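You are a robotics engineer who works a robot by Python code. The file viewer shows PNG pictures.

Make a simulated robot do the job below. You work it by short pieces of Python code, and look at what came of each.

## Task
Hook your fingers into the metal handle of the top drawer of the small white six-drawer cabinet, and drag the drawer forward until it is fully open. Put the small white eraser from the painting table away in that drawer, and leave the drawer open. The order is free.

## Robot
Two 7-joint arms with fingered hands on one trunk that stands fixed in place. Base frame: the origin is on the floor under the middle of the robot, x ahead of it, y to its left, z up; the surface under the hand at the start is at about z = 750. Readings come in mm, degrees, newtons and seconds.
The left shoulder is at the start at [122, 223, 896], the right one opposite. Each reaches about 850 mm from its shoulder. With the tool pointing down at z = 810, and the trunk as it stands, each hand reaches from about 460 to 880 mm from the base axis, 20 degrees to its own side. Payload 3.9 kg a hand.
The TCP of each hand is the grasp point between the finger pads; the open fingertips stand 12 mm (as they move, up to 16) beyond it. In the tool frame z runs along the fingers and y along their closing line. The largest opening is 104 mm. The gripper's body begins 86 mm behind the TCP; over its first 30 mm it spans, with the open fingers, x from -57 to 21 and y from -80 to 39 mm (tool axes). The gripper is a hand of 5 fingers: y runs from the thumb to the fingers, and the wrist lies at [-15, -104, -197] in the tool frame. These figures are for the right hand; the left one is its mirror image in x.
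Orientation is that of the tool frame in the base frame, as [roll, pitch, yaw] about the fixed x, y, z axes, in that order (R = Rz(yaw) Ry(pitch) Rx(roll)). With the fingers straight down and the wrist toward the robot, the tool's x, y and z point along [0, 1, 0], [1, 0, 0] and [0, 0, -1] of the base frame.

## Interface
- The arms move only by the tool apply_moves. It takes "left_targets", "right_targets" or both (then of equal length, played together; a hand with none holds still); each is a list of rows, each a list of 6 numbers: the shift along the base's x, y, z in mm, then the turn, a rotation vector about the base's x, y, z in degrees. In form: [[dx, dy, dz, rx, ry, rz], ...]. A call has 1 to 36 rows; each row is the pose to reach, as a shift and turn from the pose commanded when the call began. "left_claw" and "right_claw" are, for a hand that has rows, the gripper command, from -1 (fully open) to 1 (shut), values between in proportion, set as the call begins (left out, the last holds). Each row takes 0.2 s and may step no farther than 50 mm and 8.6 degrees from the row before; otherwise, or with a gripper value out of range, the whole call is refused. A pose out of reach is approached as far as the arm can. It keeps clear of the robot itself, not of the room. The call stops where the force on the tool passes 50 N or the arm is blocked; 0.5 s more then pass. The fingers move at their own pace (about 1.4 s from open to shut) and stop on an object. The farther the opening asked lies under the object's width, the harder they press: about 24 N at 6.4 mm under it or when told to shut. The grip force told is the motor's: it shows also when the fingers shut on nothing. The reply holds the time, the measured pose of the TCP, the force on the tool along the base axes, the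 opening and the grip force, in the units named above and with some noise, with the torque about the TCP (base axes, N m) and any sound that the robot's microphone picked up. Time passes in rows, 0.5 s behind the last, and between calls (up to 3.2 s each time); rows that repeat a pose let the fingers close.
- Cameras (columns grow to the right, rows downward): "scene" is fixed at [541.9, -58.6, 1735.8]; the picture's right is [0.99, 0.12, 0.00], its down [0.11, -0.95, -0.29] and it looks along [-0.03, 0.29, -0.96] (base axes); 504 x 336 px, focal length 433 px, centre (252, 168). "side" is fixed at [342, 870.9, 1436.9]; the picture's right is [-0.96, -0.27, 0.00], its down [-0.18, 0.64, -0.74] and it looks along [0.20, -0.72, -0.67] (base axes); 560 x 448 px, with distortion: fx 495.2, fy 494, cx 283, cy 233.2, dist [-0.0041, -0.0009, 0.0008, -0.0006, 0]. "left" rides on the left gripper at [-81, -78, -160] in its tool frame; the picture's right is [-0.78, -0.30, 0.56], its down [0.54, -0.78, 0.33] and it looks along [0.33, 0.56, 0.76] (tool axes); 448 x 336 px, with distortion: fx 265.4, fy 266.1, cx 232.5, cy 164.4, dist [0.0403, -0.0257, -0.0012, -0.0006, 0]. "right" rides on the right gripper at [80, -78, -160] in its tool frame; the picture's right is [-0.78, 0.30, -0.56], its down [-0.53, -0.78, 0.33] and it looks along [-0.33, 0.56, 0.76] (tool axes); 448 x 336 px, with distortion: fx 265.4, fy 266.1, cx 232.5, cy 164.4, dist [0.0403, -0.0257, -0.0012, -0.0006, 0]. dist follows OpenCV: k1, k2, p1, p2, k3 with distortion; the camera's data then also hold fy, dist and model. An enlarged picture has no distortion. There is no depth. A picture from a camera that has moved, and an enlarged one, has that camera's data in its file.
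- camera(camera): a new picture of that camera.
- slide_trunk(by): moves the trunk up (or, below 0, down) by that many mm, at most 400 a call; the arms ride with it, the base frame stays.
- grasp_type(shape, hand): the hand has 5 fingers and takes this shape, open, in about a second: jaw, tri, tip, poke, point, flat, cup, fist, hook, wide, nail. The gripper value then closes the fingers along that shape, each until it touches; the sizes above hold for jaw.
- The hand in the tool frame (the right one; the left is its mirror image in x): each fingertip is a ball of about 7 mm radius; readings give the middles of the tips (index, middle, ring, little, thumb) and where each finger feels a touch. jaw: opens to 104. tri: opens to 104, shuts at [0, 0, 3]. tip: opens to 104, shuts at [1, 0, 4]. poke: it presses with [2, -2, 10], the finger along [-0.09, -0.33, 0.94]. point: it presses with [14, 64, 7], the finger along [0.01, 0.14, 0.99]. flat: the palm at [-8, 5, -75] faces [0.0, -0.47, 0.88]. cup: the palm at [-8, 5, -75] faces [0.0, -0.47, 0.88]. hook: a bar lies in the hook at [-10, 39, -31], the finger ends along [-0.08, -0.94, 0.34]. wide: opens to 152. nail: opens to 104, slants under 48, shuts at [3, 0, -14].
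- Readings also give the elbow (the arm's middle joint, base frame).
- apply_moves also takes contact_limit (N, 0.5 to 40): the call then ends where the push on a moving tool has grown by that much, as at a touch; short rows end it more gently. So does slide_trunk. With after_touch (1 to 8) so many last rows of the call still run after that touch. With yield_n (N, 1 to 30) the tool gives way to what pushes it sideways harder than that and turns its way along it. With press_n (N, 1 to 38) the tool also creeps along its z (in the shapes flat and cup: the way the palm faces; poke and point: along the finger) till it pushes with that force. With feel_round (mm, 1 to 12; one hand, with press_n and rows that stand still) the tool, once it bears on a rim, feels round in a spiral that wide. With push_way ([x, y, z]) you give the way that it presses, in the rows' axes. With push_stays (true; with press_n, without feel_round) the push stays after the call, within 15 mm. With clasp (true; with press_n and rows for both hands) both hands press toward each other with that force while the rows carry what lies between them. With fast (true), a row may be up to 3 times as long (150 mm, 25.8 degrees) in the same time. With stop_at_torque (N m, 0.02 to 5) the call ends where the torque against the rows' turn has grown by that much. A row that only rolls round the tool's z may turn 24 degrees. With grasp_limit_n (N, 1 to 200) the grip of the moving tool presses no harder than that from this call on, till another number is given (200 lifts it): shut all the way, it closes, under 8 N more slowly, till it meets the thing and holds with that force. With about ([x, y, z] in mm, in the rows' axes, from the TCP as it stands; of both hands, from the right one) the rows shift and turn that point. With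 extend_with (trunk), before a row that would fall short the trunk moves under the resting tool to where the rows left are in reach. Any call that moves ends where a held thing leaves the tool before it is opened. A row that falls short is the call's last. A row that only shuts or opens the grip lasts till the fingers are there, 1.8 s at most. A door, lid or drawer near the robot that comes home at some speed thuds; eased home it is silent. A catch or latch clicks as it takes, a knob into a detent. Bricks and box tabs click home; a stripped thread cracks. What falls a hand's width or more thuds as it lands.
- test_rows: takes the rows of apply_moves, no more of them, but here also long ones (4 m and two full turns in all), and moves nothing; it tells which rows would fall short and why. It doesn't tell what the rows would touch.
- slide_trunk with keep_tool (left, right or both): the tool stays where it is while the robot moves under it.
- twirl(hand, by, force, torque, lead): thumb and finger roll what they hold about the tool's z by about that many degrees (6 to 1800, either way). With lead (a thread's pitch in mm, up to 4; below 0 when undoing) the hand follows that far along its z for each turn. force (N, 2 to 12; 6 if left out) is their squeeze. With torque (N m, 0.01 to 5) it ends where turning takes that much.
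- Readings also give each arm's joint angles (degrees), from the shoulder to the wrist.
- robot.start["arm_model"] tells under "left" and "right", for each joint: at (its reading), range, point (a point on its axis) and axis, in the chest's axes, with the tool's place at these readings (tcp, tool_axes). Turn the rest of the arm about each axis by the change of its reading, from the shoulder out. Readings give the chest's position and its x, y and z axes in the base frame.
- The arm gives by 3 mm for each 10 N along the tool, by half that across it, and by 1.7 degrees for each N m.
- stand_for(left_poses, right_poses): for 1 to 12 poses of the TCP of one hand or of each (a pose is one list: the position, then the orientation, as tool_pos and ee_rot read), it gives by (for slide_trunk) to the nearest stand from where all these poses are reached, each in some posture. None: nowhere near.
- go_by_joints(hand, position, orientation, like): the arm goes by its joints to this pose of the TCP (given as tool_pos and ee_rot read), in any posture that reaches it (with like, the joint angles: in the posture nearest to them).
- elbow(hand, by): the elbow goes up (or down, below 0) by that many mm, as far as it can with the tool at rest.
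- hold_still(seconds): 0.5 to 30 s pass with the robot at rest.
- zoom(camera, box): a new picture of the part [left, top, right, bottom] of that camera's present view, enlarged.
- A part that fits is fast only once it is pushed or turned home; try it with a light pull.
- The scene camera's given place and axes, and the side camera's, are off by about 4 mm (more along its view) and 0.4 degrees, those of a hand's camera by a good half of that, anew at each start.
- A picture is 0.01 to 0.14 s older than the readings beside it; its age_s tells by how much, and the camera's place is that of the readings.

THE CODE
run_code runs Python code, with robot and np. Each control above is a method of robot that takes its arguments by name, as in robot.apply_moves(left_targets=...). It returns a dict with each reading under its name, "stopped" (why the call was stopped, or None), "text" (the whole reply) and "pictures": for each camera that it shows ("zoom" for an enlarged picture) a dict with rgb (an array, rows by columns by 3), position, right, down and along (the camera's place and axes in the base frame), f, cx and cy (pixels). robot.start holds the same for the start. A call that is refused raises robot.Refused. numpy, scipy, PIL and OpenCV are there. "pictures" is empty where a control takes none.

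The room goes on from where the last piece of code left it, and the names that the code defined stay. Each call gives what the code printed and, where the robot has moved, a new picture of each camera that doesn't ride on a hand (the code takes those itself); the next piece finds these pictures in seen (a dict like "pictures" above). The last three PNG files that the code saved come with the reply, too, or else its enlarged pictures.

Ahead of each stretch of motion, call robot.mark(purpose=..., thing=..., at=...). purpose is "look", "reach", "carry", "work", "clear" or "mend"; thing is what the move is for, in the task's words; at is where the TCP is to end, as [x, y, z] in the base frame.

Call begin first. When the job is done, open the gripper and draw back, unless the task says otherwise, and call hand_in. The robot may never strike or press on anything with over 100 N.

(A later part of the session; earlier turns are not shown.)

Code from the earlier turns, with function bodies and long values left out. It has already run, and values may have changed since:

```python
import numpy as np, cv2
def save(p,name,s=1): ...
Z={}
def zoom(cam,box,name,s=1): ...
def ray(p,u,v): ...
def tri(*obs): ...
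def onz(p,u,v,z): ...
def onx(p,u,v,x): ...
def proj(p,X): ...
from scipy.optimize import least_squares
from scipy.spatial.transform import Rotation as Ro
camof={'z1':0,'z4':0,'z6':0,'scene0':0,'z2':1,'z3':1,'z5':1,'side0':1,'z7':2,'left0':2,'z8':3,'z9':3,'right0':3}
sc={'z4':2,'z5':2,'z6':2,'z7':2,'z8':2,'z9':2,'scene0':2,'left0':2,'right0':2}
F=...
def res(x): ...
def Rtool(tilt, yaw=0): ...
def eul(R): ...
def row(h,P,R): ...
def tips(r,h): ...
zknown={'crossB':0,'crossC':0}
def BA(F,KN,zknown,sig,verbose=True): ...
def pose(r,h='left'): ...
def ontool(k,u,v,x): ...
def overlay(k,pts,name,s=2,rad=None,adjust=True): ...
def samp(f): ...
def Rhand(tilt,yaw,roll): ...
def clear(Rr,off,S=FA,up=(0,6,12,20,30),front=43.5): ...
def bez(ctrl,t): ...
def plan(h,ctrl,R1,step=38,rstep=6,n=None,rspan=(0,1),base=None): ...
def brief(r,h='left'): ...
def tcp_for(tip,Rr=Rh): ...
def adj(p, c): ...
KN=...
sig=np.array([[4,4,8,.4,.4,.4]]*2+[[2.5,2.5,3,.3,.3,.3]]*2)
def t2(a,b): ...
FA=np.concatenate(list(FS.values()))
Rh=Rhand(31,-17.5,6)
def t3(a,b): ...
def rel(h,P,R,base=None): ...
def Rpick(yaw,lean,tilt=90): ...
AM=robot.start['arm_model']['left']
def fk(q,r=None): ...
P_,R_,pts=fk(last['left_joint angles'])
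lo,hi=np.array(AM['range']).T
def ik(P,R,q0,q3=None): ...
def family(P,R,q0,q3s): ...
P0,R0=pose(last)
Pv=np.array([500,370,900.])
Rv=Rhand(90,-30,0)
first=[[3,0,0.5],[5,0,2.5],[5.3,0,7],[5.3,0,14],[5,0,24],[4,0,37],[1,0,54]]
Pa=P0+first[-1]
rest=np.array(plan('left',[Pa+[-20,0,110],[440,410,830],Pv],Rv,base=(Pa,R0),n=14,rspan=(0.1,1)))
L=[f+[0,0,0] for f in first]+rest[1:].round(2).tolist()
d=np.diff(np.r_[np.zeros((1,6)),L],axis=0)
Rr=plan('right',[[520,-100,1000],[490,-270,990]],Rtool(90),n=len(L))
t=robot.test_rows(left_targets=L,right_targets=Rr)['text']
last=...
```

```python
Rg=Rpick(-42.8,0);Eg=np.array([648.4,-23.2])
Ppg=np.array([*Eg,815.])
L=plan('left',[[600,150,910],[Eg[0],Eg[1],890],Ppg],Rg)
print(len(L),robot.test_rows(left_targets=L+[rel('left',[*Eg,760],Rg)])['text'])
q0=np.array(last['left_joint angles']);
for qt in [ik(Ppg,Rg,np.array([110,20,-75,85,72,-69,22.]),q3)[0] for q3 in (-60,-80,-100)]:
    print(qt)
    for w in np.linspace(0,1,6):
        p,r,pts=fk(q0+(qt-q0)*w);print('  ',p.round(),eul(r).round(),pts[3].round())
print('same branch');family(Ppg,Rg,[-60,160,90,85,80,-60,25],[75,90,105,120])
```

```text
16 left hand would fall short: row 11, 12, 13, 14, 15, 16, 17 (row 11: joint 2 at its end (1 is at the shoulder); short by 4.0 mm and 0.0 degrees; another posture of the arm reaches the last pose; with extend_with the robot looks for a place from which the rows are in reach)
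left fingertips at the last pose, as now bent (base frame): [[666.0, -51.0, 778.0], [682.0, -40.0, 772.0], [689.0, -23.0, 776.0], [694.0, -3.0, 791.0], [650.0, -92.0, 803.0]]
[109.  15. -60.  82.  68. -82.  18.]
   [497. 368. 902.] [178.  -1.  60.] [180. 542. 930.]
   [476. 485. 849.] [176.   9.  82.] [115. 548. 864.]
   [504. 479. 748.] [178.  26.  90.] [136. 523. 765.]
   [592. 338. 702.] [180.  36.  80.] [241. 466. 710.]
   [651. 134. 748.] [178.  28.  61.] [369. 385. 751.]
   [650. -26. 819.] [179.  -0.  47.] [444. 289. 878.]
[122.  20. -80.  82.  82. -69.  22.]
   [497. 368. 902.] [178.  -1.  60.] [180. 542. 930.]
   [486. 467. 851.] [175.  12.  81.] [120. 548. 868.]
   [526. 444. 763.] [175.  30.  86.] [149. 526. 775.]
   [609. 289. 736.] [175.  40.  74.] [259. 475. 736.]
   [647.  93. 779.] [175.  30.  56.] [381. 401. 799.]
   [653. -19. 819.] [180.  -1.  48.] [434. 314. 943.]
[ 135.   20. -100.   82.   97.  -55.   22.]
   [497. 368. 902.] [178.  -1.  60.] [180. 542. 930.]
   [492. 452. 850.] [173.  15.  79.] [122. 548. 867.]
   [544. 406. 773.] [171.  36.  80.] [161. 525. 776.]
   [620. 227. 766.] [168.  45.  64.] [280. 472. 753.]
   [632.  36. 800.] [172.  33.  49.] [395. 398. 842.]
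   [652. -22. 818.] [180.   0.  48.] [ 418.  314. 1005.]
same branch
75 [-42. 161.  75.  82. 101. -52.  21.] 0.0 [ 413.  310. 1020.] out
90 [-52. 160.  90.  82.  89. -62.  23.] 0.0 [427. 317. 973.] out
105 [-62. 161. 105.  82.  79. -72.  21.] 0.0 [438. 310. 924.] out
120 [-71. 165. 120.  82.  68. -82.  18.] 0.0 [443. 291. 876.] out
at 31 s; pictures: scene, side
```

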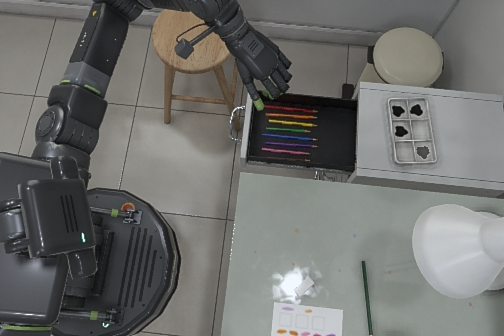

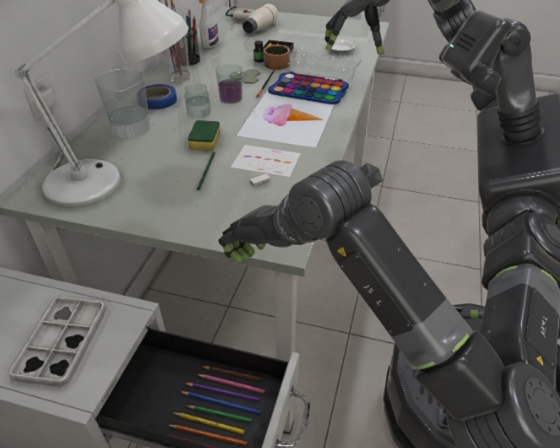

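```python
for Pe in [(640,-10,860),(635,0,880),(630,20,900),(600,100,900)]:
  for q3 in (-80,-100,-115,-130):
    qt,c,e=ik(np.array(Pe,float),Rg,np.array([130,20,-90,85,90,-60,22.]),q3)
    tr=np.array([fk(q0+(qt-q0)*w)[0] for w in np.linspace(0,1,21)])
    a,b=tr[0],tr[-1];u=(b-a)/np.linalg.norm(b-a);s=np.clip((tr-a)@u,0,np.linalg.norm(b-a));dev=np.linalg.norm(tr-a-s[:,None]*u,axis=1).max()
    print(Pe,qt,e,'lowest',tr[tr[:,2].argmin()].round(),'dev',round(dev),'xmax',tr[:,0].max().round())
for Pt in [[*Eg,815],[*Eg,760]]:
  for yaw,lean,tilt in [(-43,15,75),(-43,25,75),(-55,20,80),(-43,25,65),(-43,30,90)]:
    R_=Rpick(yaw,lean,tilt)
    print(Pt[2],yaw,lean,tilt,ik(np.array(Pt),R_,np.array([-50,150,90,85,80,-60,25.]),90)[0])
```

```text
(640, -10, 860) [127.  21. -80.  82.  88. -71.  21.] [426. 322. 970.] lowest [588. 331. 762.] dev 152 xmax 639.0
(640, -10, 860) [ 140.   21. -100.   82.  103.  -58.   20.] [ 404.  322. 1031.] lowest [582. 323. 783.] dev 129 xmax 639.0
(640, -10, 860) [ 150.   19. -115.   82.  116.  -48.   15.] [ 384.  308. 1074.] lowest [571. 329. 797.] dev 113 xmax 644.0
(640, -10, 860) [ 159.   13. -130.   82.  135.  -40.    6.] [ 360.  280. 1114.] lowest [554. 329. 807.] dev 97 xmax 640.0
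(635, 0, 880) [130.  23. -80.  82.  90. -73.  20.] [421. 329. 982.] lowest [564. 375. 777.] dev 140 xmax 639.0
(635, 0, 880) [ 143.   23. -100.   82.  105.  -60.   18.] [ 396.  329. 1041.] lowest [579. 326. 796.] dev 119 xmax 638.0
(635, 0, 880) [ 152.   20. -115.   82.  119.  -50.   14.] [ 374.  315. 1083.] lowest [567. 328. 806.] dev 106 xmax 637.0
(635, 0, 880) [ 161.   14. -130.   82.  137.  -42.    4.] [ 350.  287. 1122.] lowest [551. 328. 814.] dev 93 xmax 635.0
(630, 20, 900) [132.  25. -80.  83.  93. -74.  18.] [412. 343. 993.] lowest [560. 374. 789.] dev 129 xmax 630.0
(630, 20, 900) [ 145.   25. -100.   83.  108.  -61.   16.] [ 385.  343. 1050.] lowest [555. 365. 807.] dev 109 xmax 629.0
(630, 20, 900) [ 155.   22. -115.   83.  121.  -52.   11.] [ 363.  329. 1090.] lowest [563. 327. 818.] dev 97 xmax 629.0
(630, 20, 900) [ 163.   17. -130.   83.  139.  -44.    2.] [ 339.  303. 1128.] lowest [546. 329. 822.] dev 90 xmax 628.0
(600, 100, 900) [133.  39. -80.  94.  97. -75.  16.] [373. 413. 986.] lowest [537. 373. 819.] dev 92 xmax 600.0
(600, 100, 900) [ 147.   39. -100.   94.  109.  -63.   13.] [ 347.  413. 1038.] lowest [549. 333. 831.] dev 79 xmax 599.0
(600, 100, 900) [ 157.   37. -115.   94.  119.  -55.    9.] [ 327.  402. 1077.] lowest [541. 333. 835.] dev 72 xmax 599.0
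(600, 100, 900) [ 167.   32. -130.   94.  132.  -47.    1.] [ 305.  380. 1117.] lowest [531. 333. 838.] dev 78 xmax 600.0
815 -43 15 75 [-57. 149.  90.  89.  97. -41.  19.]
815 -43 25 75 [-59. 148.  90.  84. 114. -39.   7.]
815 -55 20 80 [-57. 154.  90.  74. 124. -52. -10.]
815 -43 25 65 [-62. 144.  90.  90. 114. -28.   3.]
815 -43 30 90 [-57. 156.  90.  70. 122. -57.   7.]
760 -43 15 75 [-64. 148.  90.  91.  90. -37.  20.]
760 -43 25 75 [-66. 148.  90.  85. 110. -36.   6.]
760 -55 20 80 [-63. 154.  90.  76. 120. -48. -11.]
760 -43 25 65 [-69. 144.  90.  90. 111. -24.  -1.]
760 -43 30 90 [-63. 155.  90.  72. 119. -53.   6.]
at 31 s; pictures: none, as the robot has not moved
```

```python
body=np.r_[FA[:,:3],[[-81,-78,-160],[15,-104,-197],[50,-40,-110],[-25,-50,-110]]]
for Pe,q3 in [((645,-18,835),-120),((645,-18,845),-125),((645,-18,835),-110)]:
    qt,c,e=ik(np.array(Pe,float),Rg,np.array([150,19,-115,82,116,-48,15.]),q3)
    print(Pe,qt,e)
    for w in np.linspace(0,1,11):
        p,r,pts=fk(q0+(qt-q0)*w);B=p+r.apply(body)
        m=(B[:,0]>470)&(B[:,1]<232)
        print('  ',p.round(),eul(r).round(),'elbow',pts[3].round(),'low over table',B[m,2].min().round() if m.any() else None,'lamp',np.linalg.norm(B-[818,40,1087],axis=1).min().round())
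```

```text
(645, -18, 835) [ 150.   16. -120.   82.  118.  -43.   15.] [ 387.  294. 1076.]
   [497. 368. 902.] [178.  -1.  60.] elbow [180. 542. 930.] low over table None lamp 423.0
   [491. 415. 884.] [175.   7.  70.] elbow [140. 549. 905.] low over table None lamp 463.0
   [495. 436. 850.] [171.  19.  75.] elbow [123. 547. 861.] low over table None lamp 491.0
   [518. 418. 813.] [167.  32.  75.] elbow [135. 538. 811.] low over table None lamp 488.0
   [556. 358. 790.] [163.  43.  69.] elbow [176. 520. 770.] low over table None lamp 443.0
   [593. 263. 790.] [159.  50.  58.] elbow [239. 494. 754.] low over table None lamp 366.0
   [613. 151. 809.] [157.  51.  46.] elbow [310. 461. 769.] low over table 794.0 lamp 287.0
   [609.  46. 826.] [161.  46.  39.] elbow [371. 422. 819.] low over table 816.0 lamp 252.0
   [598. -28. 827.] [169.  35.  38.] elbow [410. 380. 894.] low over table 826.0 lamp 260.0
   [606. -52. 819.] [176.  20.  41.] elbow [417. 337. 985.] low over table 826.0 lamp 253.0
   [648. -17. 836.] [180.  -0.  47.] elbow [ 387.  294. 1075.] low over table 847.0 lamp 216.0
(645, -18, 845) [ 154.   14. -125.   81.  126.  -41.   11.] [ 376.  284. 1094.]
   [497. 368. 902.] [178.  -1.  60.] elbow [180. 542. 930.] low over table None lamp 423.0
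   [491. 414. 884.] [175.   8.  69.] elbow [139. 549. 905.] low over table None lamp 463.0
   [495. 432. 850.] [170.  20.  74.] elbow [122. 547. 859.] low over table None lamp 489.0
   [518. 410. 815.] [166.  34.  73.] elbow [137. 537. 807.] low over table None lamp 482.0
   [557. 345. 796.] [160.  45.  65.] elbow [181. 518. 767.] low over table None lamp 433.0
   [592. 246. 801.] [154.  52.  51.] elbow [247. 490. 753.] low over table None lamp 351.0
   [607. 131. 822.] [152.  52.  39.] elbow [319. 455. 774.] low over table 806.0 lamp 276.0
   [599.  26. 838.] [158.  47.  34.] elbow [380. 415. 828.] low over table 827.0 lamp 251.0
   [586. -45. 835.] [168.  37.  35.] elbow [414. 372. 909.] low over table 833.0 lamp 264.0
   [599. -61. 824.] [177.  20.  40.] elbow [ 414.  328. 1003.] low over table 831.0 lamp 250.0
   [649. -16. 847.] [180.  -0.  48.] elbow [ 376.  284. 1093.] low over table 859.0 lamp 206.0
(645, -18, 835) [ 144.   19. -110.   82.  108.  -50.   19.] [ 400.  309. 1047.]
   [497. 368. 902.] [178.  -1.  60.] elbow [180. 542. 930.] low over table None lamp 423.0
   [491. 418. 885.] [175.   6.  70.] elbow [141. 548. 907.] low over table None lamp 464.0
   [494. 443. 852.] [172.  17.  77.] elbow [123. 548. 865.] low over table None lamp 495.0
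   [513. 433. 814.] [170.  29.  78.] elbow [132. 540. 816.] low over table None lamp 498.0
   [550. 382. 786.] [167.  39.  74.] elbow [169. 523. 775.] low over table None lamp 462.0
   [590. 297. 780.] [164.  46.  65.] elbow [228. 499. 755.] low over table None lamp 391.0
   [617. 192. 794.] [162.  48.  55.] elbow [295. 469. 765.] low over table 782.0 lamp 310.0
   [622.  88. 814.] [165.  44.  47.] elbow [358. 433. 806.] low over table 806.0 lamp 257.0
   [616.   8. 824.] [170.  34.  43.] elbow [402. 393. 874.] low over table 825.0 lamp 248.0
   [619. -30. 824.] [176.  19.  44.] elbow [418. 351. 958.] low over table 831.0 lamp 247.0
   [648. -15. 838.] [180.  -0.  48.] elbow [ 400.  310. 1048.] low over table 849.0 lamp 214.0
at 31 s; pictures: none, as the robot has not moved
```

```python
robot.mark(purpose='reach',thing='small white eraser',at=[648,-23,763])
try:
    last=robot.go_by_joints(hand='left',position=[646,-20,836],orientation=eul(Rg).round(2).tolist(),like=[150,16,-120,82,118,-43,15])
    brief(last)
    if not last['stopped']:
        last=robot.grasp_type(shape='jaw',hand='left');brief(last)
        p=robot.camera(camera='left')['pictures']['left'];Z['g1']=p;save(p,'g1.png',2)
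        u,v=proj(p,[648,-23,760]);print(u,v)
        zoom('left',[int(u-45),int(v-34),int(u+45),int(v+34)],'g2',2)
except robot.Refused as e: print('refused',e)
```

```text
stopped: None
time: 38.5
left_tool_pos: [646.8, -20.2, 836.0]
left_ee_rot: [-179.6, 0.0, 47.3]
left_force: [0.8, -0.2, -0.6]
left_moment: [-0.02, -0.01, -0.01]
left_opening: 39.8
left_finger_force: 0.1
left_shape: hook
left_fingertips: [[-6.9, 32.6, -16.9], [9.7, 36.9, -11.1], [28.1, 31.6, -15.3], [45.7, 21.2, -30.2], [-49.4, 48.9, -41.5]]
left_joint angles: [147.3, 17.0, -114.8, 82.1, 113.1, -47.1, 17.8]
left_elbow: [394.1, 301.0, 1066.0]
trunk travel left (down, up): [-50.0, 341.0]
chest position: [91.6, -0.5, 909.5]
stopped: None
time: 39.4
left_tool_pos: [646.8, -20.2, 836.1]
left_ee_rot: [-179.6, 0.0, 47.3]
left_force: [-0.2, 0.1, 0.4]
left_moment: [0.02, -0.02, 0.02]
left_opening: 96.3
left_finger_force: 0.0
left_shape: jaw
left_fingertips: [[-6.7, 56.9, 3.0], [11.1, 56.8, 3.1], [26.5, 56.8, -0.2], [43.8, 58.8, -19.7], [-6.4, -54.9, 2.6]]
left_joint angles: [147.3, 17.1, -114.7, 82.1, 113.1, -47.1, 17.7]
left_elbow: [394.1, 301.0, 1066.0]
trunk travel left (down, up): [-50.0, 341.0]
chest position: [91.6, -0.5, 909.5]
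280.23157423682164 225.33131266844862
g2 (333, 448, 3) {'position': array([534.9, -26.6, 995.8]), 'right': array([-0.746 , -0.3686, -0.5546]), 'down': array([-0.2096,  0.9204, -0.3299]), 'along': array([ 0.6321, -0.1299, -0.764 ]), 'f': 1308.2, 'cx': -9.2, 'cy': -130.7, 'age_s': 0.111}
at 40 s; pictures: scene, side, g1.png, g2.png
```

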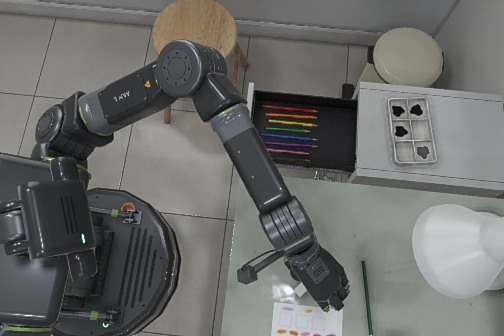

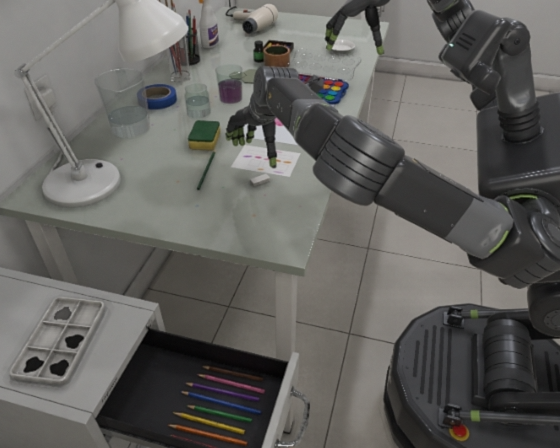

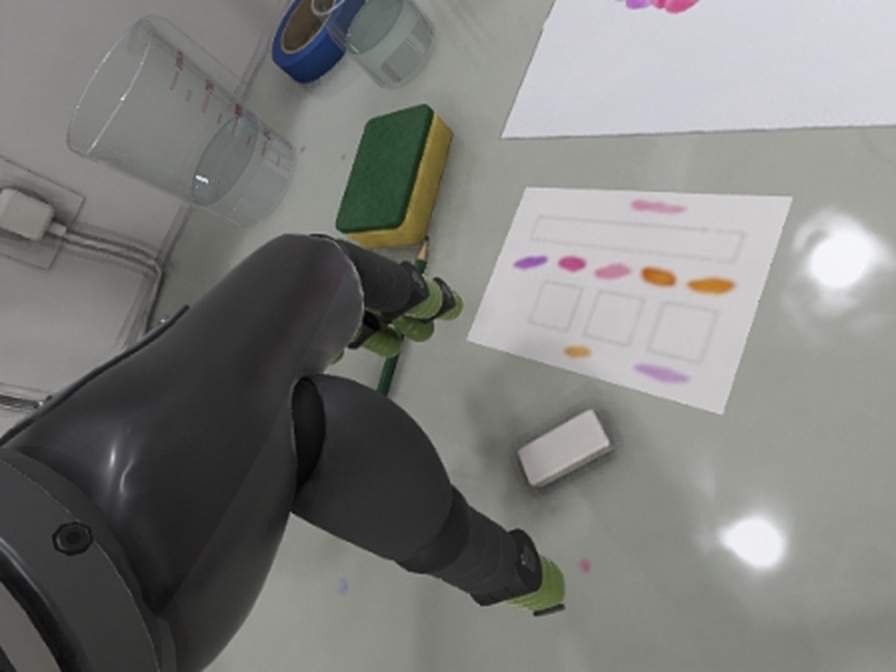

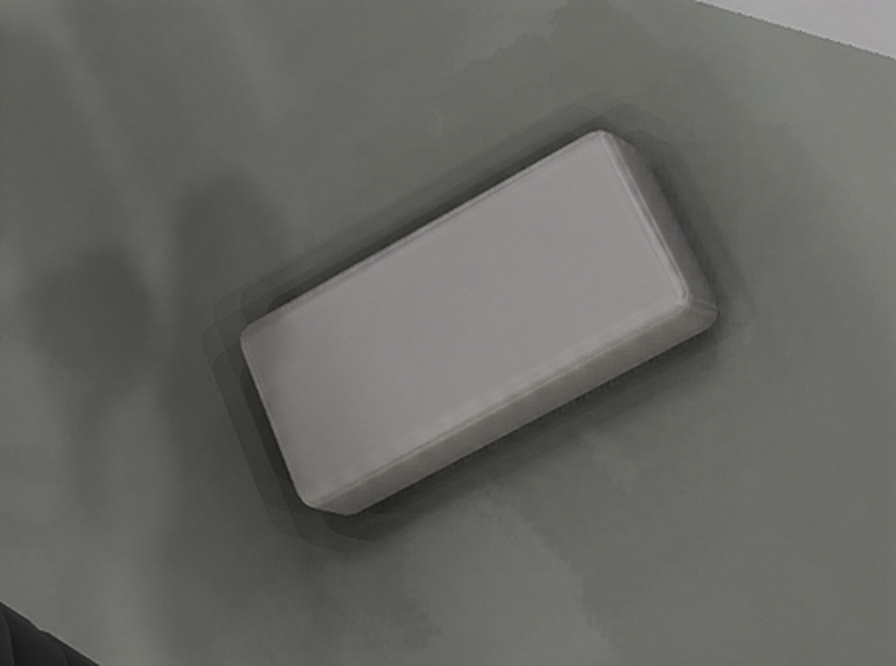

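```python
camof.update({'g1':2,'g2':2});sc.update({'g1':2,'g2':2})
F['e1']['g2']=(303,506);F['e2']['g2']=(238,337);F['e3']['g2']=(603,126);F['e4']['g2']=(690,302)
F['pink']['g1']=(585,566);F['pap1']['g1']=(466,340);F['pap2']['g1']=(724,414)
C,XX=BA(F,KN,zknown,sig)
A={k:adj(Z[k],C[camof[k]]) for k in camof}
E=np.array([XX[k] for k in ['e1','e2','e3','e4']]);print(E.mean(0),np.linalg.norm(E[0]-E[1]),np.linalg.norm(E[1]-E[2]))
d=(E[0]-E[3])+(E[1]-E[2]);print(np.degrees(np.arctan2(d[1],d[0])))
for p in (A['g2'],Z['g2']):print(np.mean([onz(p,F[k]['g2'][0]/2,F[k]['g2'][1]/2,761.3) for k in ['e1','e2','e3','e4']],0))
Rp=Rpick(0,0)
L=[rel('left',[648,-23,763],Rg),rel('left',[650,0,830],Rg),rel('left',[680,330,830],Rpick(-15,0)),rel('left',[710,432,700],Rp),rel('left',[712,432,528],Rp)]
print(robot.test_rows(left_targets=L)['text'])
```

```text
[[-1.09  5.63  7.28 -0.16  0.01  0.37]
 [ 0.09  0.58  5.64  0.1   0.03 -0.09]
 [-1.43 -1.   -7.7   0.09  0.02  0.21]
 [ 1.45 -0.74 -0.85 -0.1   0.05 -0.13]] 0.35494323612326273
roseL [780.2 479.3 554.4] [779.7 475.5 554.1]
roseR [779.1 369.6 554.5] [779.  365.9 553.8]
cornR [781.9 285.9 619.5] [781.1 281.6 620.2]
inR [781.8 307.2 619.3] [781.6 302.9 619.8]
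inL [778.9 543.9 623.2] [780.6 538.5 619.6]
key [775.8 335.5 611.9] [776.  330.9 610.4]
e1 [656.5   1.  761.8] [656.1  -1.5 761.5]
e2 [670.  -11.6 761.3] [669.6 -14.3 761.4]
e3 [640.2 -43.4 761.9] [640.2 -46.9 760.5]
e4 [626.6 -30.9 761.9] [626.2 -33.8 760.6]
pink [623.2  23.7 750.7] [622.3  21.2 751. ]
pap1 [735.  -58.9 752.5] [734.6 -62.3 752.2]
pap2 [587.7 -59.6 753.9] [587.  -63.  752.1]
tab [480.3 225.1 754.5] [481.  219.6 750.2]
dr_botR [782.8 308.4 503.4] [783.2 305.8 502.9]
dr_topR [782.  306.9 596.5] [781.7 304.4 598.1]
crossB [855.4 685.9   2.9] [855.9 680.7  -0. ]
crossC [405.9 669.1  49.6] [406.6 682.4  -0. ]
rose2R [776.9 368.6 463.1] [778.6 365.6 458.7]
[647.99078568 -24.1304616  761.01291758] 18.53801890253727 43.94603037662626
47.592427282736175
[647.9 -24.1 761.3]
[647.85 -24.6  761.3 ]
every row is in reach
left fingertips at the last pose, as now bent (base frame): [[768.0, 426.0, 525.0], [769.0, 443.0, 524.0], [770.0, 460.0, 528.0], [767.0, 475.0, 547.0], [652.0, 431.0, 525.0]]
at 40 s; pictures: scene, side
```

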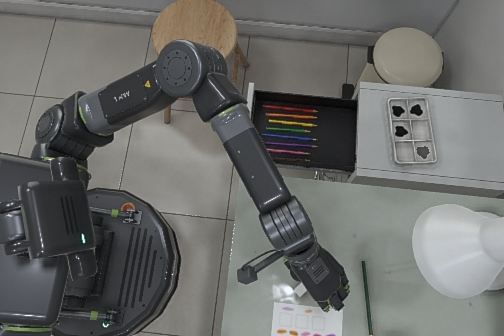

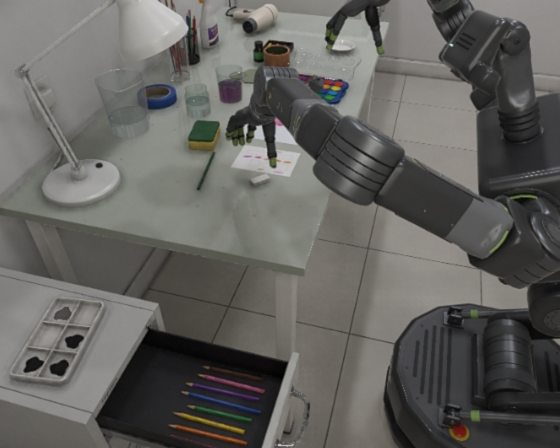

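```python
P0,R0=pose(last);Rg=Rpick(-42.5,0)
rv=(Rg*R0.inv()).as_rotvec(degrees=True)
rows=[]
for i,z in enumerate([826,812,798,786,777,772,769,767,765.5,764,762.5,761,759.5,758]):
    w=min(1,(i+1)/3)
    rows.append([w*(648-P0[0]),w*(-24-P0[1]),z-P0[2]]+list(w*rv))
robot.mark(purpose='reach',thing='small white eraser',at=[648,-24,762])
last=robot.apply_moves(left_targets=np.round(rows,2).tolist(),left_claw=0.36,contact_limit=2.5);brief(last)
print(tips(last,'left').round(1))
p=robot.camera(camera='left')['pictures']['left'];Z['g3']=p;save(p,'g3.png',2)
u,v=proj(p,[648,-24,760])
zoom('left',[int(u-70),int(v-52),int(u+70),int(v+52)],'g4',2)
zoom('side',[215,140,305,212],'g5',2)
```

```text
stopped: stopped in row 14 (left hand): the force on the tool changed by as much as was asked; the commanded pose now lies on the row's line, as far along as the tool got
time: 44.3
left_tool_pos: [646.3, -23.7, 761.7]
left_ee_rot: [179.8, 0.1, 47.3]
left_force: [-0.3, -0.5, 0.3]
left_moment: [0.03, 0.02, -0.01]
left_opening: 31.9
left_finger_force: 0.0
left_shape: jaw
left_fingertips: [[-6.3, 22.9, 4.1], [11.3, 23.6, 4.1], [27.0, 24.3, -0.1], [42.7, 25.0, -11.6], [-0.4, -24.2, 3.0]]
left_touch: [-, -, -, -, [-4.1, -27.9, 12.4]]
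left_joint angles: [142.8, 16.0, -120.9, 86.5, 105.6, -37.0, 24.4]
left_elbow: [405.1, 295.0, 1043.7]
left joints allow a turn about the tool's z of: [80.0, -90.0]
trunk travel left (down, up): [-50.0, 341.0]
chest position: [89.2, -1.4, 910.4]
stopped in row 14 (left hand): the force on the tool changed by as much as was asked; the commanded pose now lies on the row's line, as far along as the tool got
[[658.9 -43.9 757.7]
 [671.3 -31.4 757.7]
 [682.5 -20.3 761.8]
 [693.6  -9.2 773.3]
 [628.2  -7.6 758.6]]
g4 (333, 448, 3) {'position': array([534.6, -29. , 920.5]), 'right': array([-0.7418, -0.3731, -0.5573]), 'down': array([-0.209 ,  0.9182, -0.3366]), 'along': array([ 0.6373, -0.1332, -0.759 ]), 'f': 851.8, 'cx': 209.5, 'cy': 14.5, 'age_s': 0.126}
g5 (445, 560, 3) {'position': array([ 342. ,  870.9, 1436.9]), 'right': array([-0.9627, -0.2705,  0.    ]), 'down': array([-0.1809,  0.6437, -0.7436]), 'along': array([ 0.2011, -0.7159, -0.6686]), 'f': 3053.8, 'cx': 421.8, 'cy': 576.3, 'age_s': 0.108}
at 44 s; pictures: scene, side, g3.png, g4.png, g5.png
```

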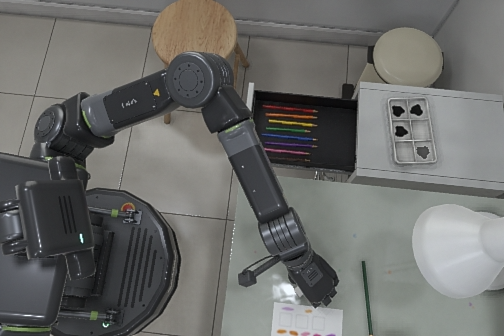

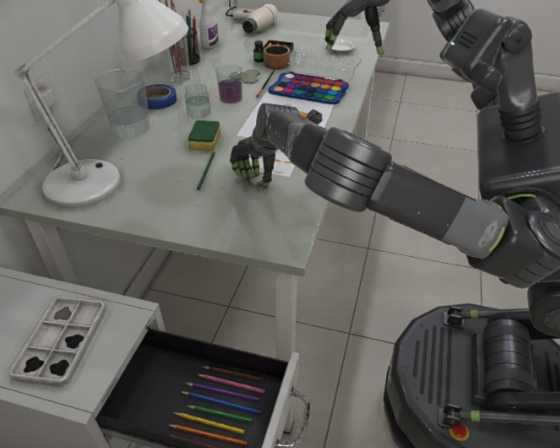

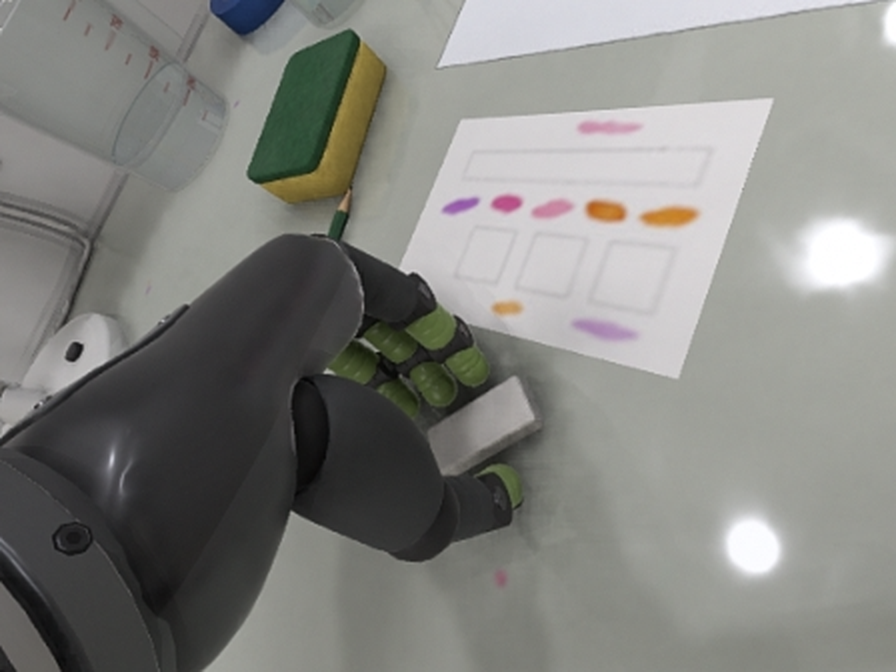

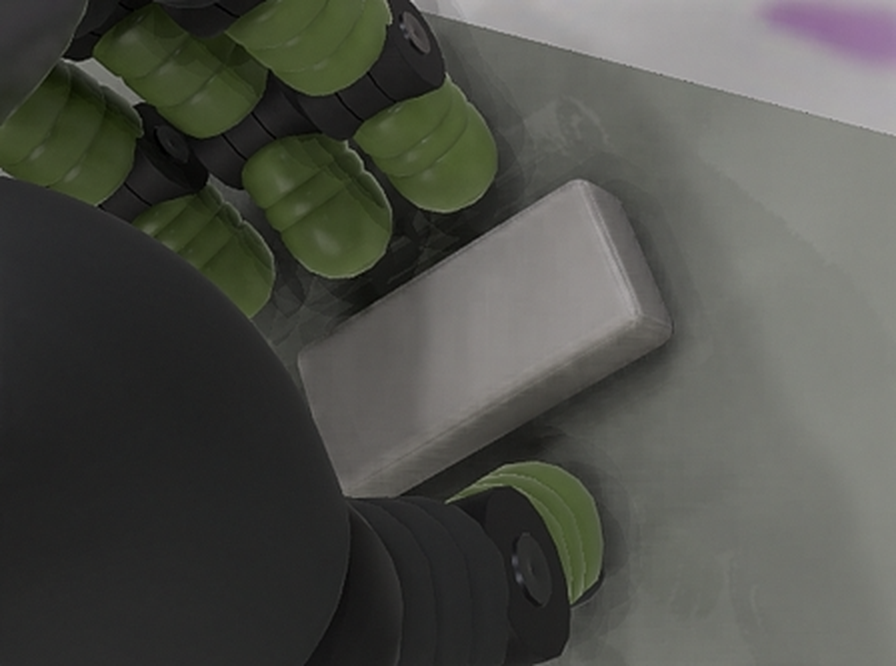

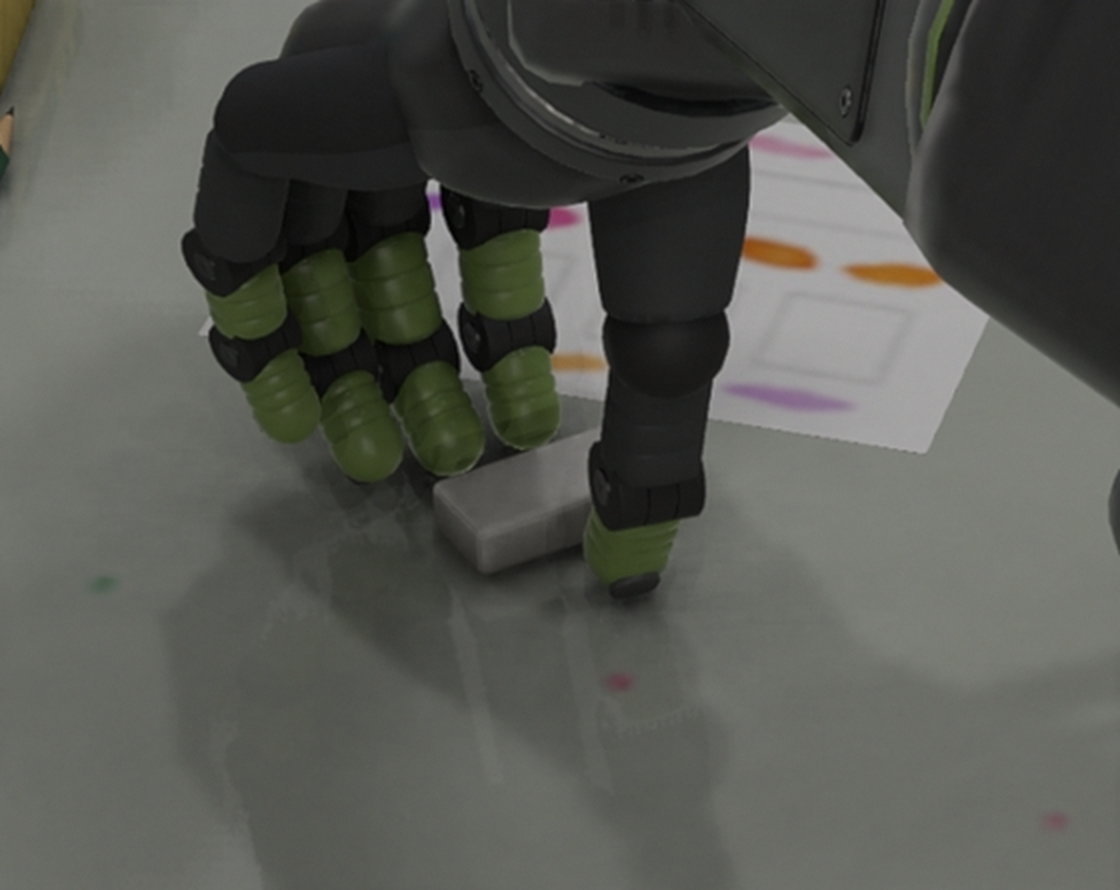

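```python
robot.mark(purpose='reach',thing='small white eraser',at=[647,-24,762])
last=robot.apply_moves(left_targets=[[0,0,0,0,0,0]],left_claw=1,grasp_limit_n=10);brief(last)
print(tips(last,'left').round(1))
zoom('left',[int(u-70),int(v-52),int(u+70),int(v+52)],'g6',2)
zoom('side',[215,140,305,212],'g7',2)
```

```text
stopped: None
time: 45.8
left_tool_pos: [646.2, -23.6, 761.7]
left_ee_rot: [179.7, 0.1, 47.3]
left_force: [-0.7, 0.8, 0.3]
left_mean force: [-0.28, -0.09, 1.25]
left_moment: [-0.03, 0.02, 0.0]
left_opening: 14.3
left_finger_force: 9.8
left_shape: jaw
left_fingertips: [[-5.4, 15.0, 4.1], [11.5, 15.3, 4.0], [27.6, 8.2, 1.0], [43.2, 10.1, -11.3], [0.6, -16.2, 2.9]]
left_touch: [[-5.3, 9.5, 4.8], [10.2, 9.9, 3.5], [21.8, 9.3, 0.8], -, [-0.4, -11.3, 3.4]]
left_joint angles: [142.8, 16.1, -121.0, 86.5, 105.5, -36.8, 24.5]
left_elbow: [407.0, 299.6, 1043.7]
left joints allow a turn about the tool's z of: [80.0, -90.0]
trunk travel left (down, up): [-50.0, 341.0]
chest position: [89.1, -1.4, 910.4]
[[653.6 -37.8 757.7]
 [665.3 -25.5 757.8]
 [670.9  -8.9 760.7]
 [682.9   1.4 773. ]
 [634.7 -12.2 758.7]]
g6 (333, 448, 3) {'position': array([534.3, -28.8, 920.3]), 'right': array([-0.7412, -0.3733, -0.5579]), 'down': array([-0.2085,  0.918 , -0.3373]), 'along': array([ 0.6382, -0.1336, -0.7582]), 'f': 851.8, 'cx': 209.5, 'cy': 14.5, 'age_s': 0.121}
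g7 (445, 560, 3) {'position': array([ 342. ,  870.9, 1436.9]), 'right': array([-0.9627, -0.2705,  0.    ]), 'down': array([-0.1809,  0.6437, -0.7436]), 'along': array([ 0.2011, -0.7159, -0.6686]), 'f': 3053.8, 'cx': 421.8, 'cy': 576.3, 'age_s': 0.103}
at 46 s; pictures: scene, side, g6.png, g7.png
```

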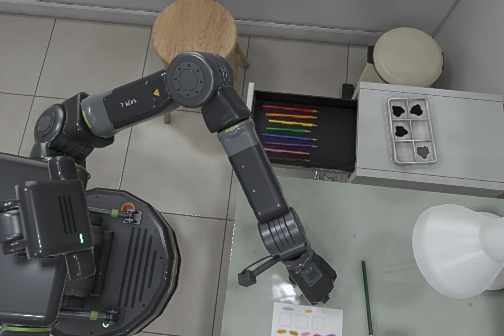

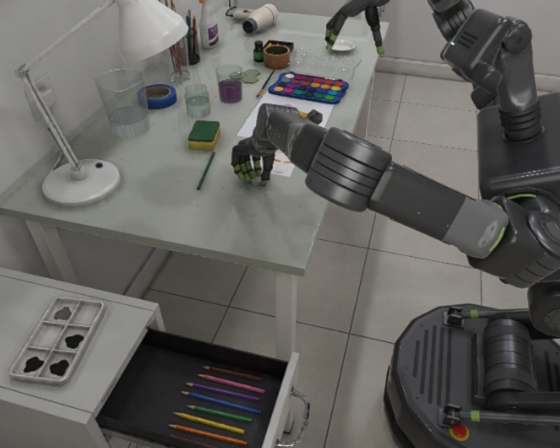

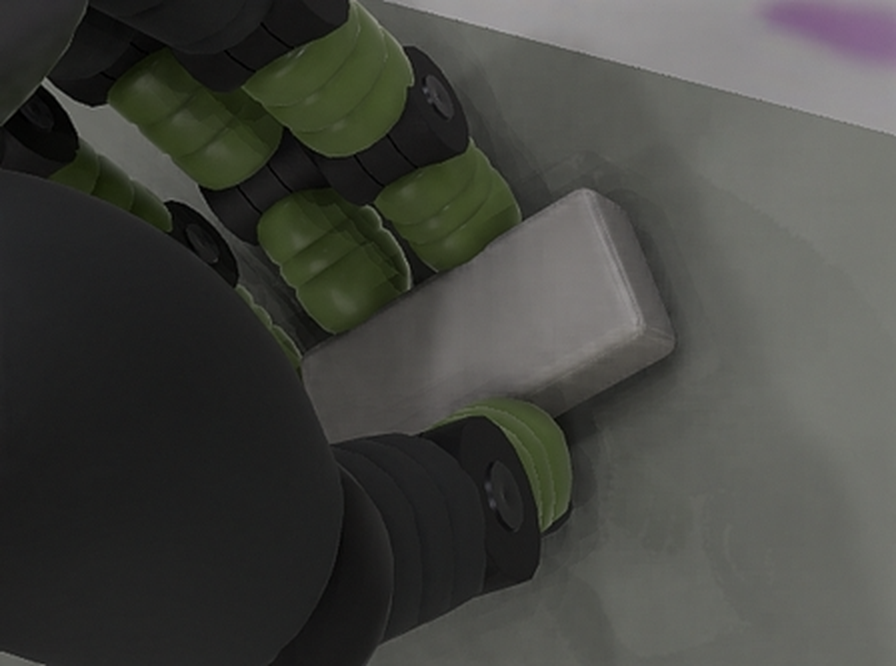

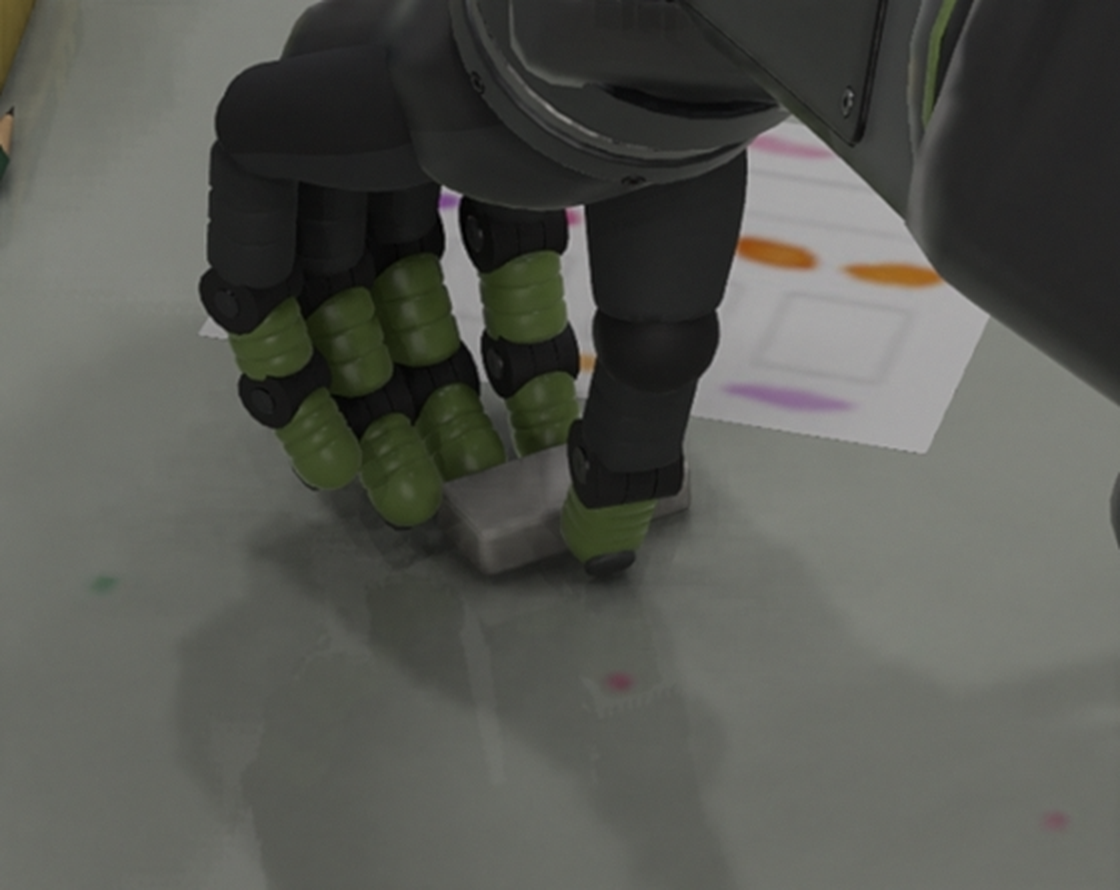

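```python
P0,R0=pose(last);Rp=Rpick(0,0)
Pd=np.array([706,432,640.])
first=[[0,0,6,0,0,0],[0,0,16,0,0,0]]
Pa=P0+[0,0,16]
rest=np.array(plan('left',[Pa+[0,0,110],[670,200,900],[700,440,880],Pd],Rp,base=(Pa,R0),step=40,rspan=(0.08,0.9)));rest[:,2]+=16
L=first+rest.round(2).tolist()
print((np.array(L)[:,:3]+P0).round().tolist())
t=robot.test_rows(left_targets=L+[rel('left',[708,432,526],Rp)])['text'];print(t)
if t.startswith('every row'):
    robot.mark(purpose='carry',thing='small white eraser',at=[708,432,528])
    last=robot.apply_moves(left_targets=L);brief(last)
    p=robot.camera(camera='left')['pictures']['left'];Z['c1']=p;save(p,'c1.png',2)
    zoom('side',[70,260,300,448],'c2',2)
    zoom('scene',[230,60,390,180],'c3',2)
```

```text
[[646.0, -24.0, 768.0], [646.0, -24.0, 778.0], [646.0, -22.0, 790.0], [647.0, -17.0, 806.0], [648.0, -5.0, 824.0], [650.0, 15.0, 839.0], [653.0, 40.0, 852.0], [657.0, 70.0, 861.0], [660.0, 103.0, 867.0], [664.0, 138.0, 870.0], [669.0, 174.0, 870.0], [673.0, 211.0, 867.0], [678.0, 249.0, 861.0], [682.0, 285.0, 850.0], [687.0, 320.0, 836.0], [691.0, 351.0, 818.0], [695.0, 378.0, 795.0], [698.0, 399.0, 769.0], [701.0, 414.0, 742.0], [703.0, 424.0, 716.0], [704.0, 429.0, 691.0], [705.0, 432.0, 670.0], [706.0, 432.0, 653.0], [706.0, 432.0, 640.0]]
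every row is in reach
left fingertips at the last pose, as now bent (base frame): [[723.0, 426.0, 523.0], [724.0, 443.0, 523.0], [718.0, 460.0, 526.0], [719.0, 475.0, 539.0], [693.0, 432.0, 524.0]]
stopped: None
time: 51.7
left_tool_pos: [706.6, 430.8, 640.5]
left_ee_rot: [180.0, -0.2, 90.0]
left_force: [0.0, -0.1, -0.5]
left_moment: [-0.03, 0.01, 0.0]
left_opening: 13.8
left_finger_force: 9.8
left_shape: jaw
left_fingertips: [[-6.4, 13.0, 4.5], [10.9, 14.7, 3.0], [27.4, 7.8, -0.5], [43.2, 10.1, -11.3], [0.8, -16.1, 2.7]]
left_touch: [[-5.9, 8.4, 4.3], [10.8, 10.2, 3.1], [22.1, 7.1, 1.4], -, [0.0, -11.1, 3.5]]
left_joint angles: [126.3, 57.3, -121.1, 73.6, 89.9, -36.7, 20.3]
left_elbow: [311.1, 486.9, 927.7]
left joints allow a turn about the tool's z of: [60.0, -110.0]
trunk travel left (down, up): [-50.0, 341.0]
chest position: [88.9, 0.4, 909.9]
c2 (445, 560, 3) {'position': array([ 342. ,  870.9, 1436.9]), 'right': array([-0.9627, -0.2705,  0.    ]), 'down': array([-0.1809,  0.6437, -0.7436]), 'along': array([ 0.2011, -0.7159, -0.6686]), 'f': 1170.5, 'cx': 511.5, 'cy': -63.5, 'age_s': 0.1}
c3 (336, 504, 3) {'position': array([ 541.9,  -58.6, 1735.8]), 'right': array([0.9933, 0.1153, 0.    ]), 'down': array([ 0.1103, -0.9498, -0.2929]), 'along': array([-0.0338,  0.2909, -0.9562]), 'f': 1212.8, 'cx': 89.6, 'cy': 302.4, 'age_s': 0.114}
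at 52 s; pictures: scene, side, c1.png, c2.png, c3.png
```

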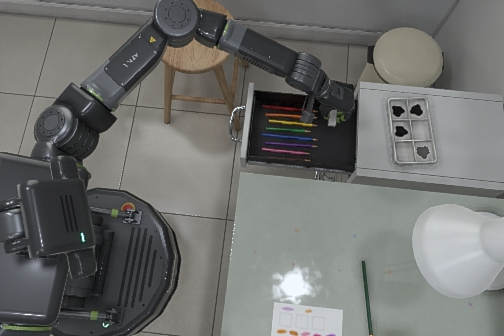

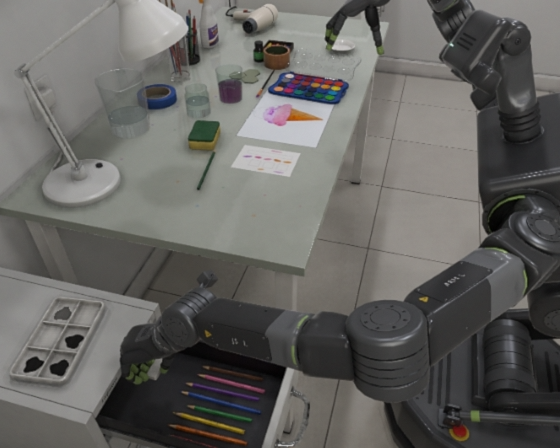

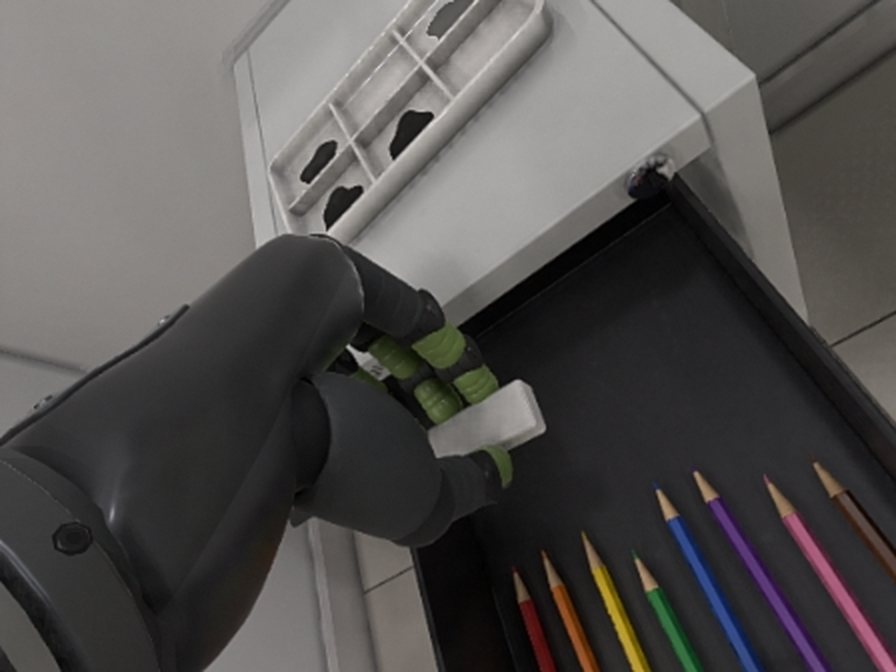

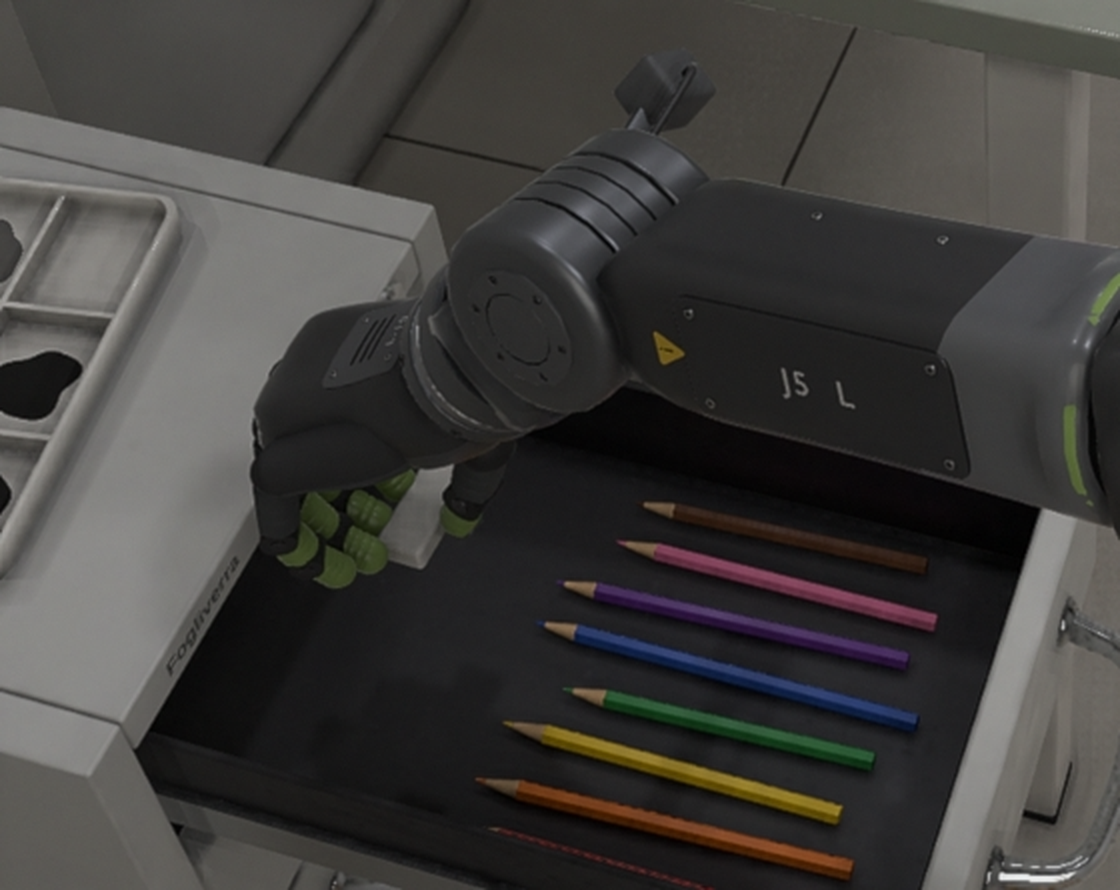

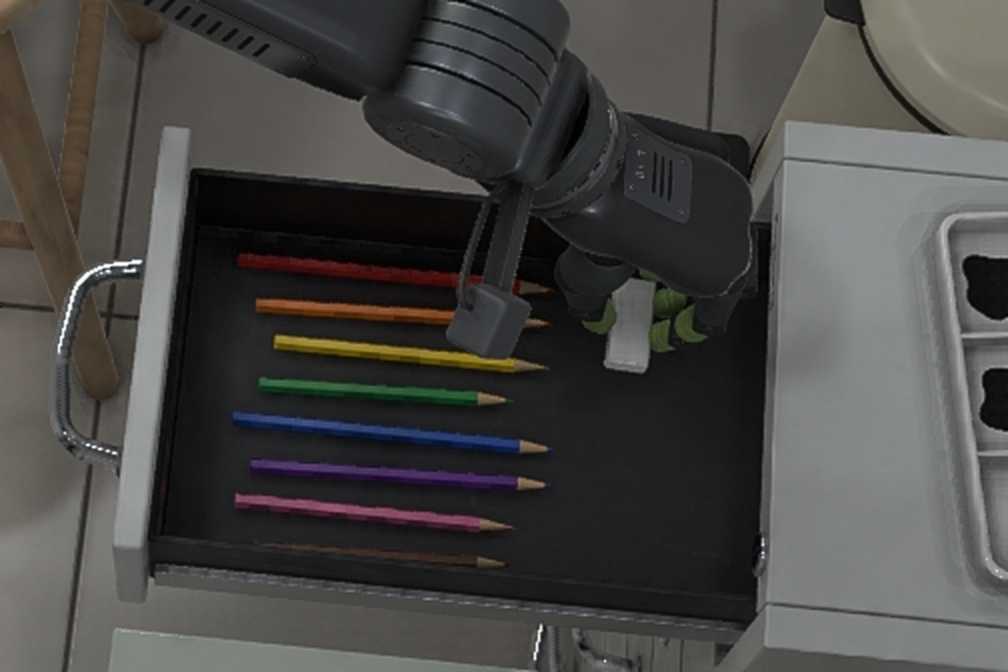

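```python
camof.update({'c1':2,'c2':1,'c3':0});sc.update({'c1':2,'c2':2,'c3':2})
print('knuckle x',onz(adj(Z['c3'],C[0]),757/2,270/2,700),onz(adj(Z['c3'],C[0]),757/2,290/2,675))
P0,R0=pose(last)
rows=[]
for i,z in enumerate([620,598,576,556,544,537,533,531,529.5,528,526.5,525,523.5,522]):
    w=min(1,(i+1)/3)
    rows.append([w*(708-P0[0]),w*(432-P0[1]),z-P0[2],0,0,0])
robot.mark(purpose='carry',thing='small white eraser',at=[708,432,528])
last=robot.apply_moves(left_targets=np.round(rows,2).tolist(),contact_limit=2.5);brief(last)
print(tips(last,'left').round(1))
zoom('left',[170,150,330,290],'d1',2)
zoom('side',[100,330,220,440],'d2',2)
```

```text
knuckle x [752.9 437.  700. ] [758.4 438.8 675. ]
stopped: stopped in row 13 (left hand): the force on the tool changed by as much as was asked; the commanded pose now lies on the row's line, as far along as the tool got
time: 57.7
left_tool_pos: [708.9, 432.7, 527.4]
left_ee_rot: [180.0, -0.2, 90.0]
left_force: [-0.5, -0.2, 1.7]
left_moment: [-0.03, 0.01, -0.01]
left_opening: 14.2
left_finger_force: 10.6
left_shape: jaw
left_fingertips: [[-6.4, 13.0, 4.5], [10.9, 14.7, 3.0], [27.4, 7.8, -0.5], [43.2, 10.1, -11.3], [-0.3, -16.4, 3.2]]
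left_touch: [[-5.5, 9.4, 3.7], [11.0, 8.5, 3.0], [21.9, 7.0, 0.9], -, [0.2, -11.8, 4.0]]
left_joint angles: [111.0, 51.3, -121.9, 63.8, 91.0, -22.9, 19.8]
left_elbow: [340.3, 469.0, 879.2]
left joints allow a turn about the tool's z of: [0.0, 0.0]
trunk travel left (down, up): [-51.0, 341.0]
chest position: [88.1, 1.6, 912.1]
stopped in row 13 (left hand): the force on the tool changed by as much as was asked; the commanded pose now lies on the row's line, as far along as the tool got
[[721.9 426.3 522.9]
 [723.6 443.6 524.4]
 [716.7 460.1 528. ]
 [719.  475.9 538.9]
 [692.5 432.4 524.2]]
d1 (333, 448, 3) {'position': array([630.2, 352.8, 685.4]), 'right': array([-0.295 , -0.7756, -0.5581]), 'down': array([-0.7766,  0.5349, -0.3328]), 'along': array([ 0.5566,  0.3353, -0.7601]), 'f': 636.2, 'cx': 182.2, 'cy': 34.3, 'age_s': 0.128}
d2 (445, 560, 3) {'position': array([ 342. ,  870.9, 1436.9]), 'right': array([-0.9627, -0.2705,  0.    ]), 'down': array([-0.1809,  0.6437, -0.7436]), 'along': array([ 0.2011, -0.7159, -0.6686]), 'f': 1999.9, 'cx': 776.4, 'cy': -391.5, 'age_s': 0.11}
at 58 s; pictures: scene, side, d1.png, d2.png
```

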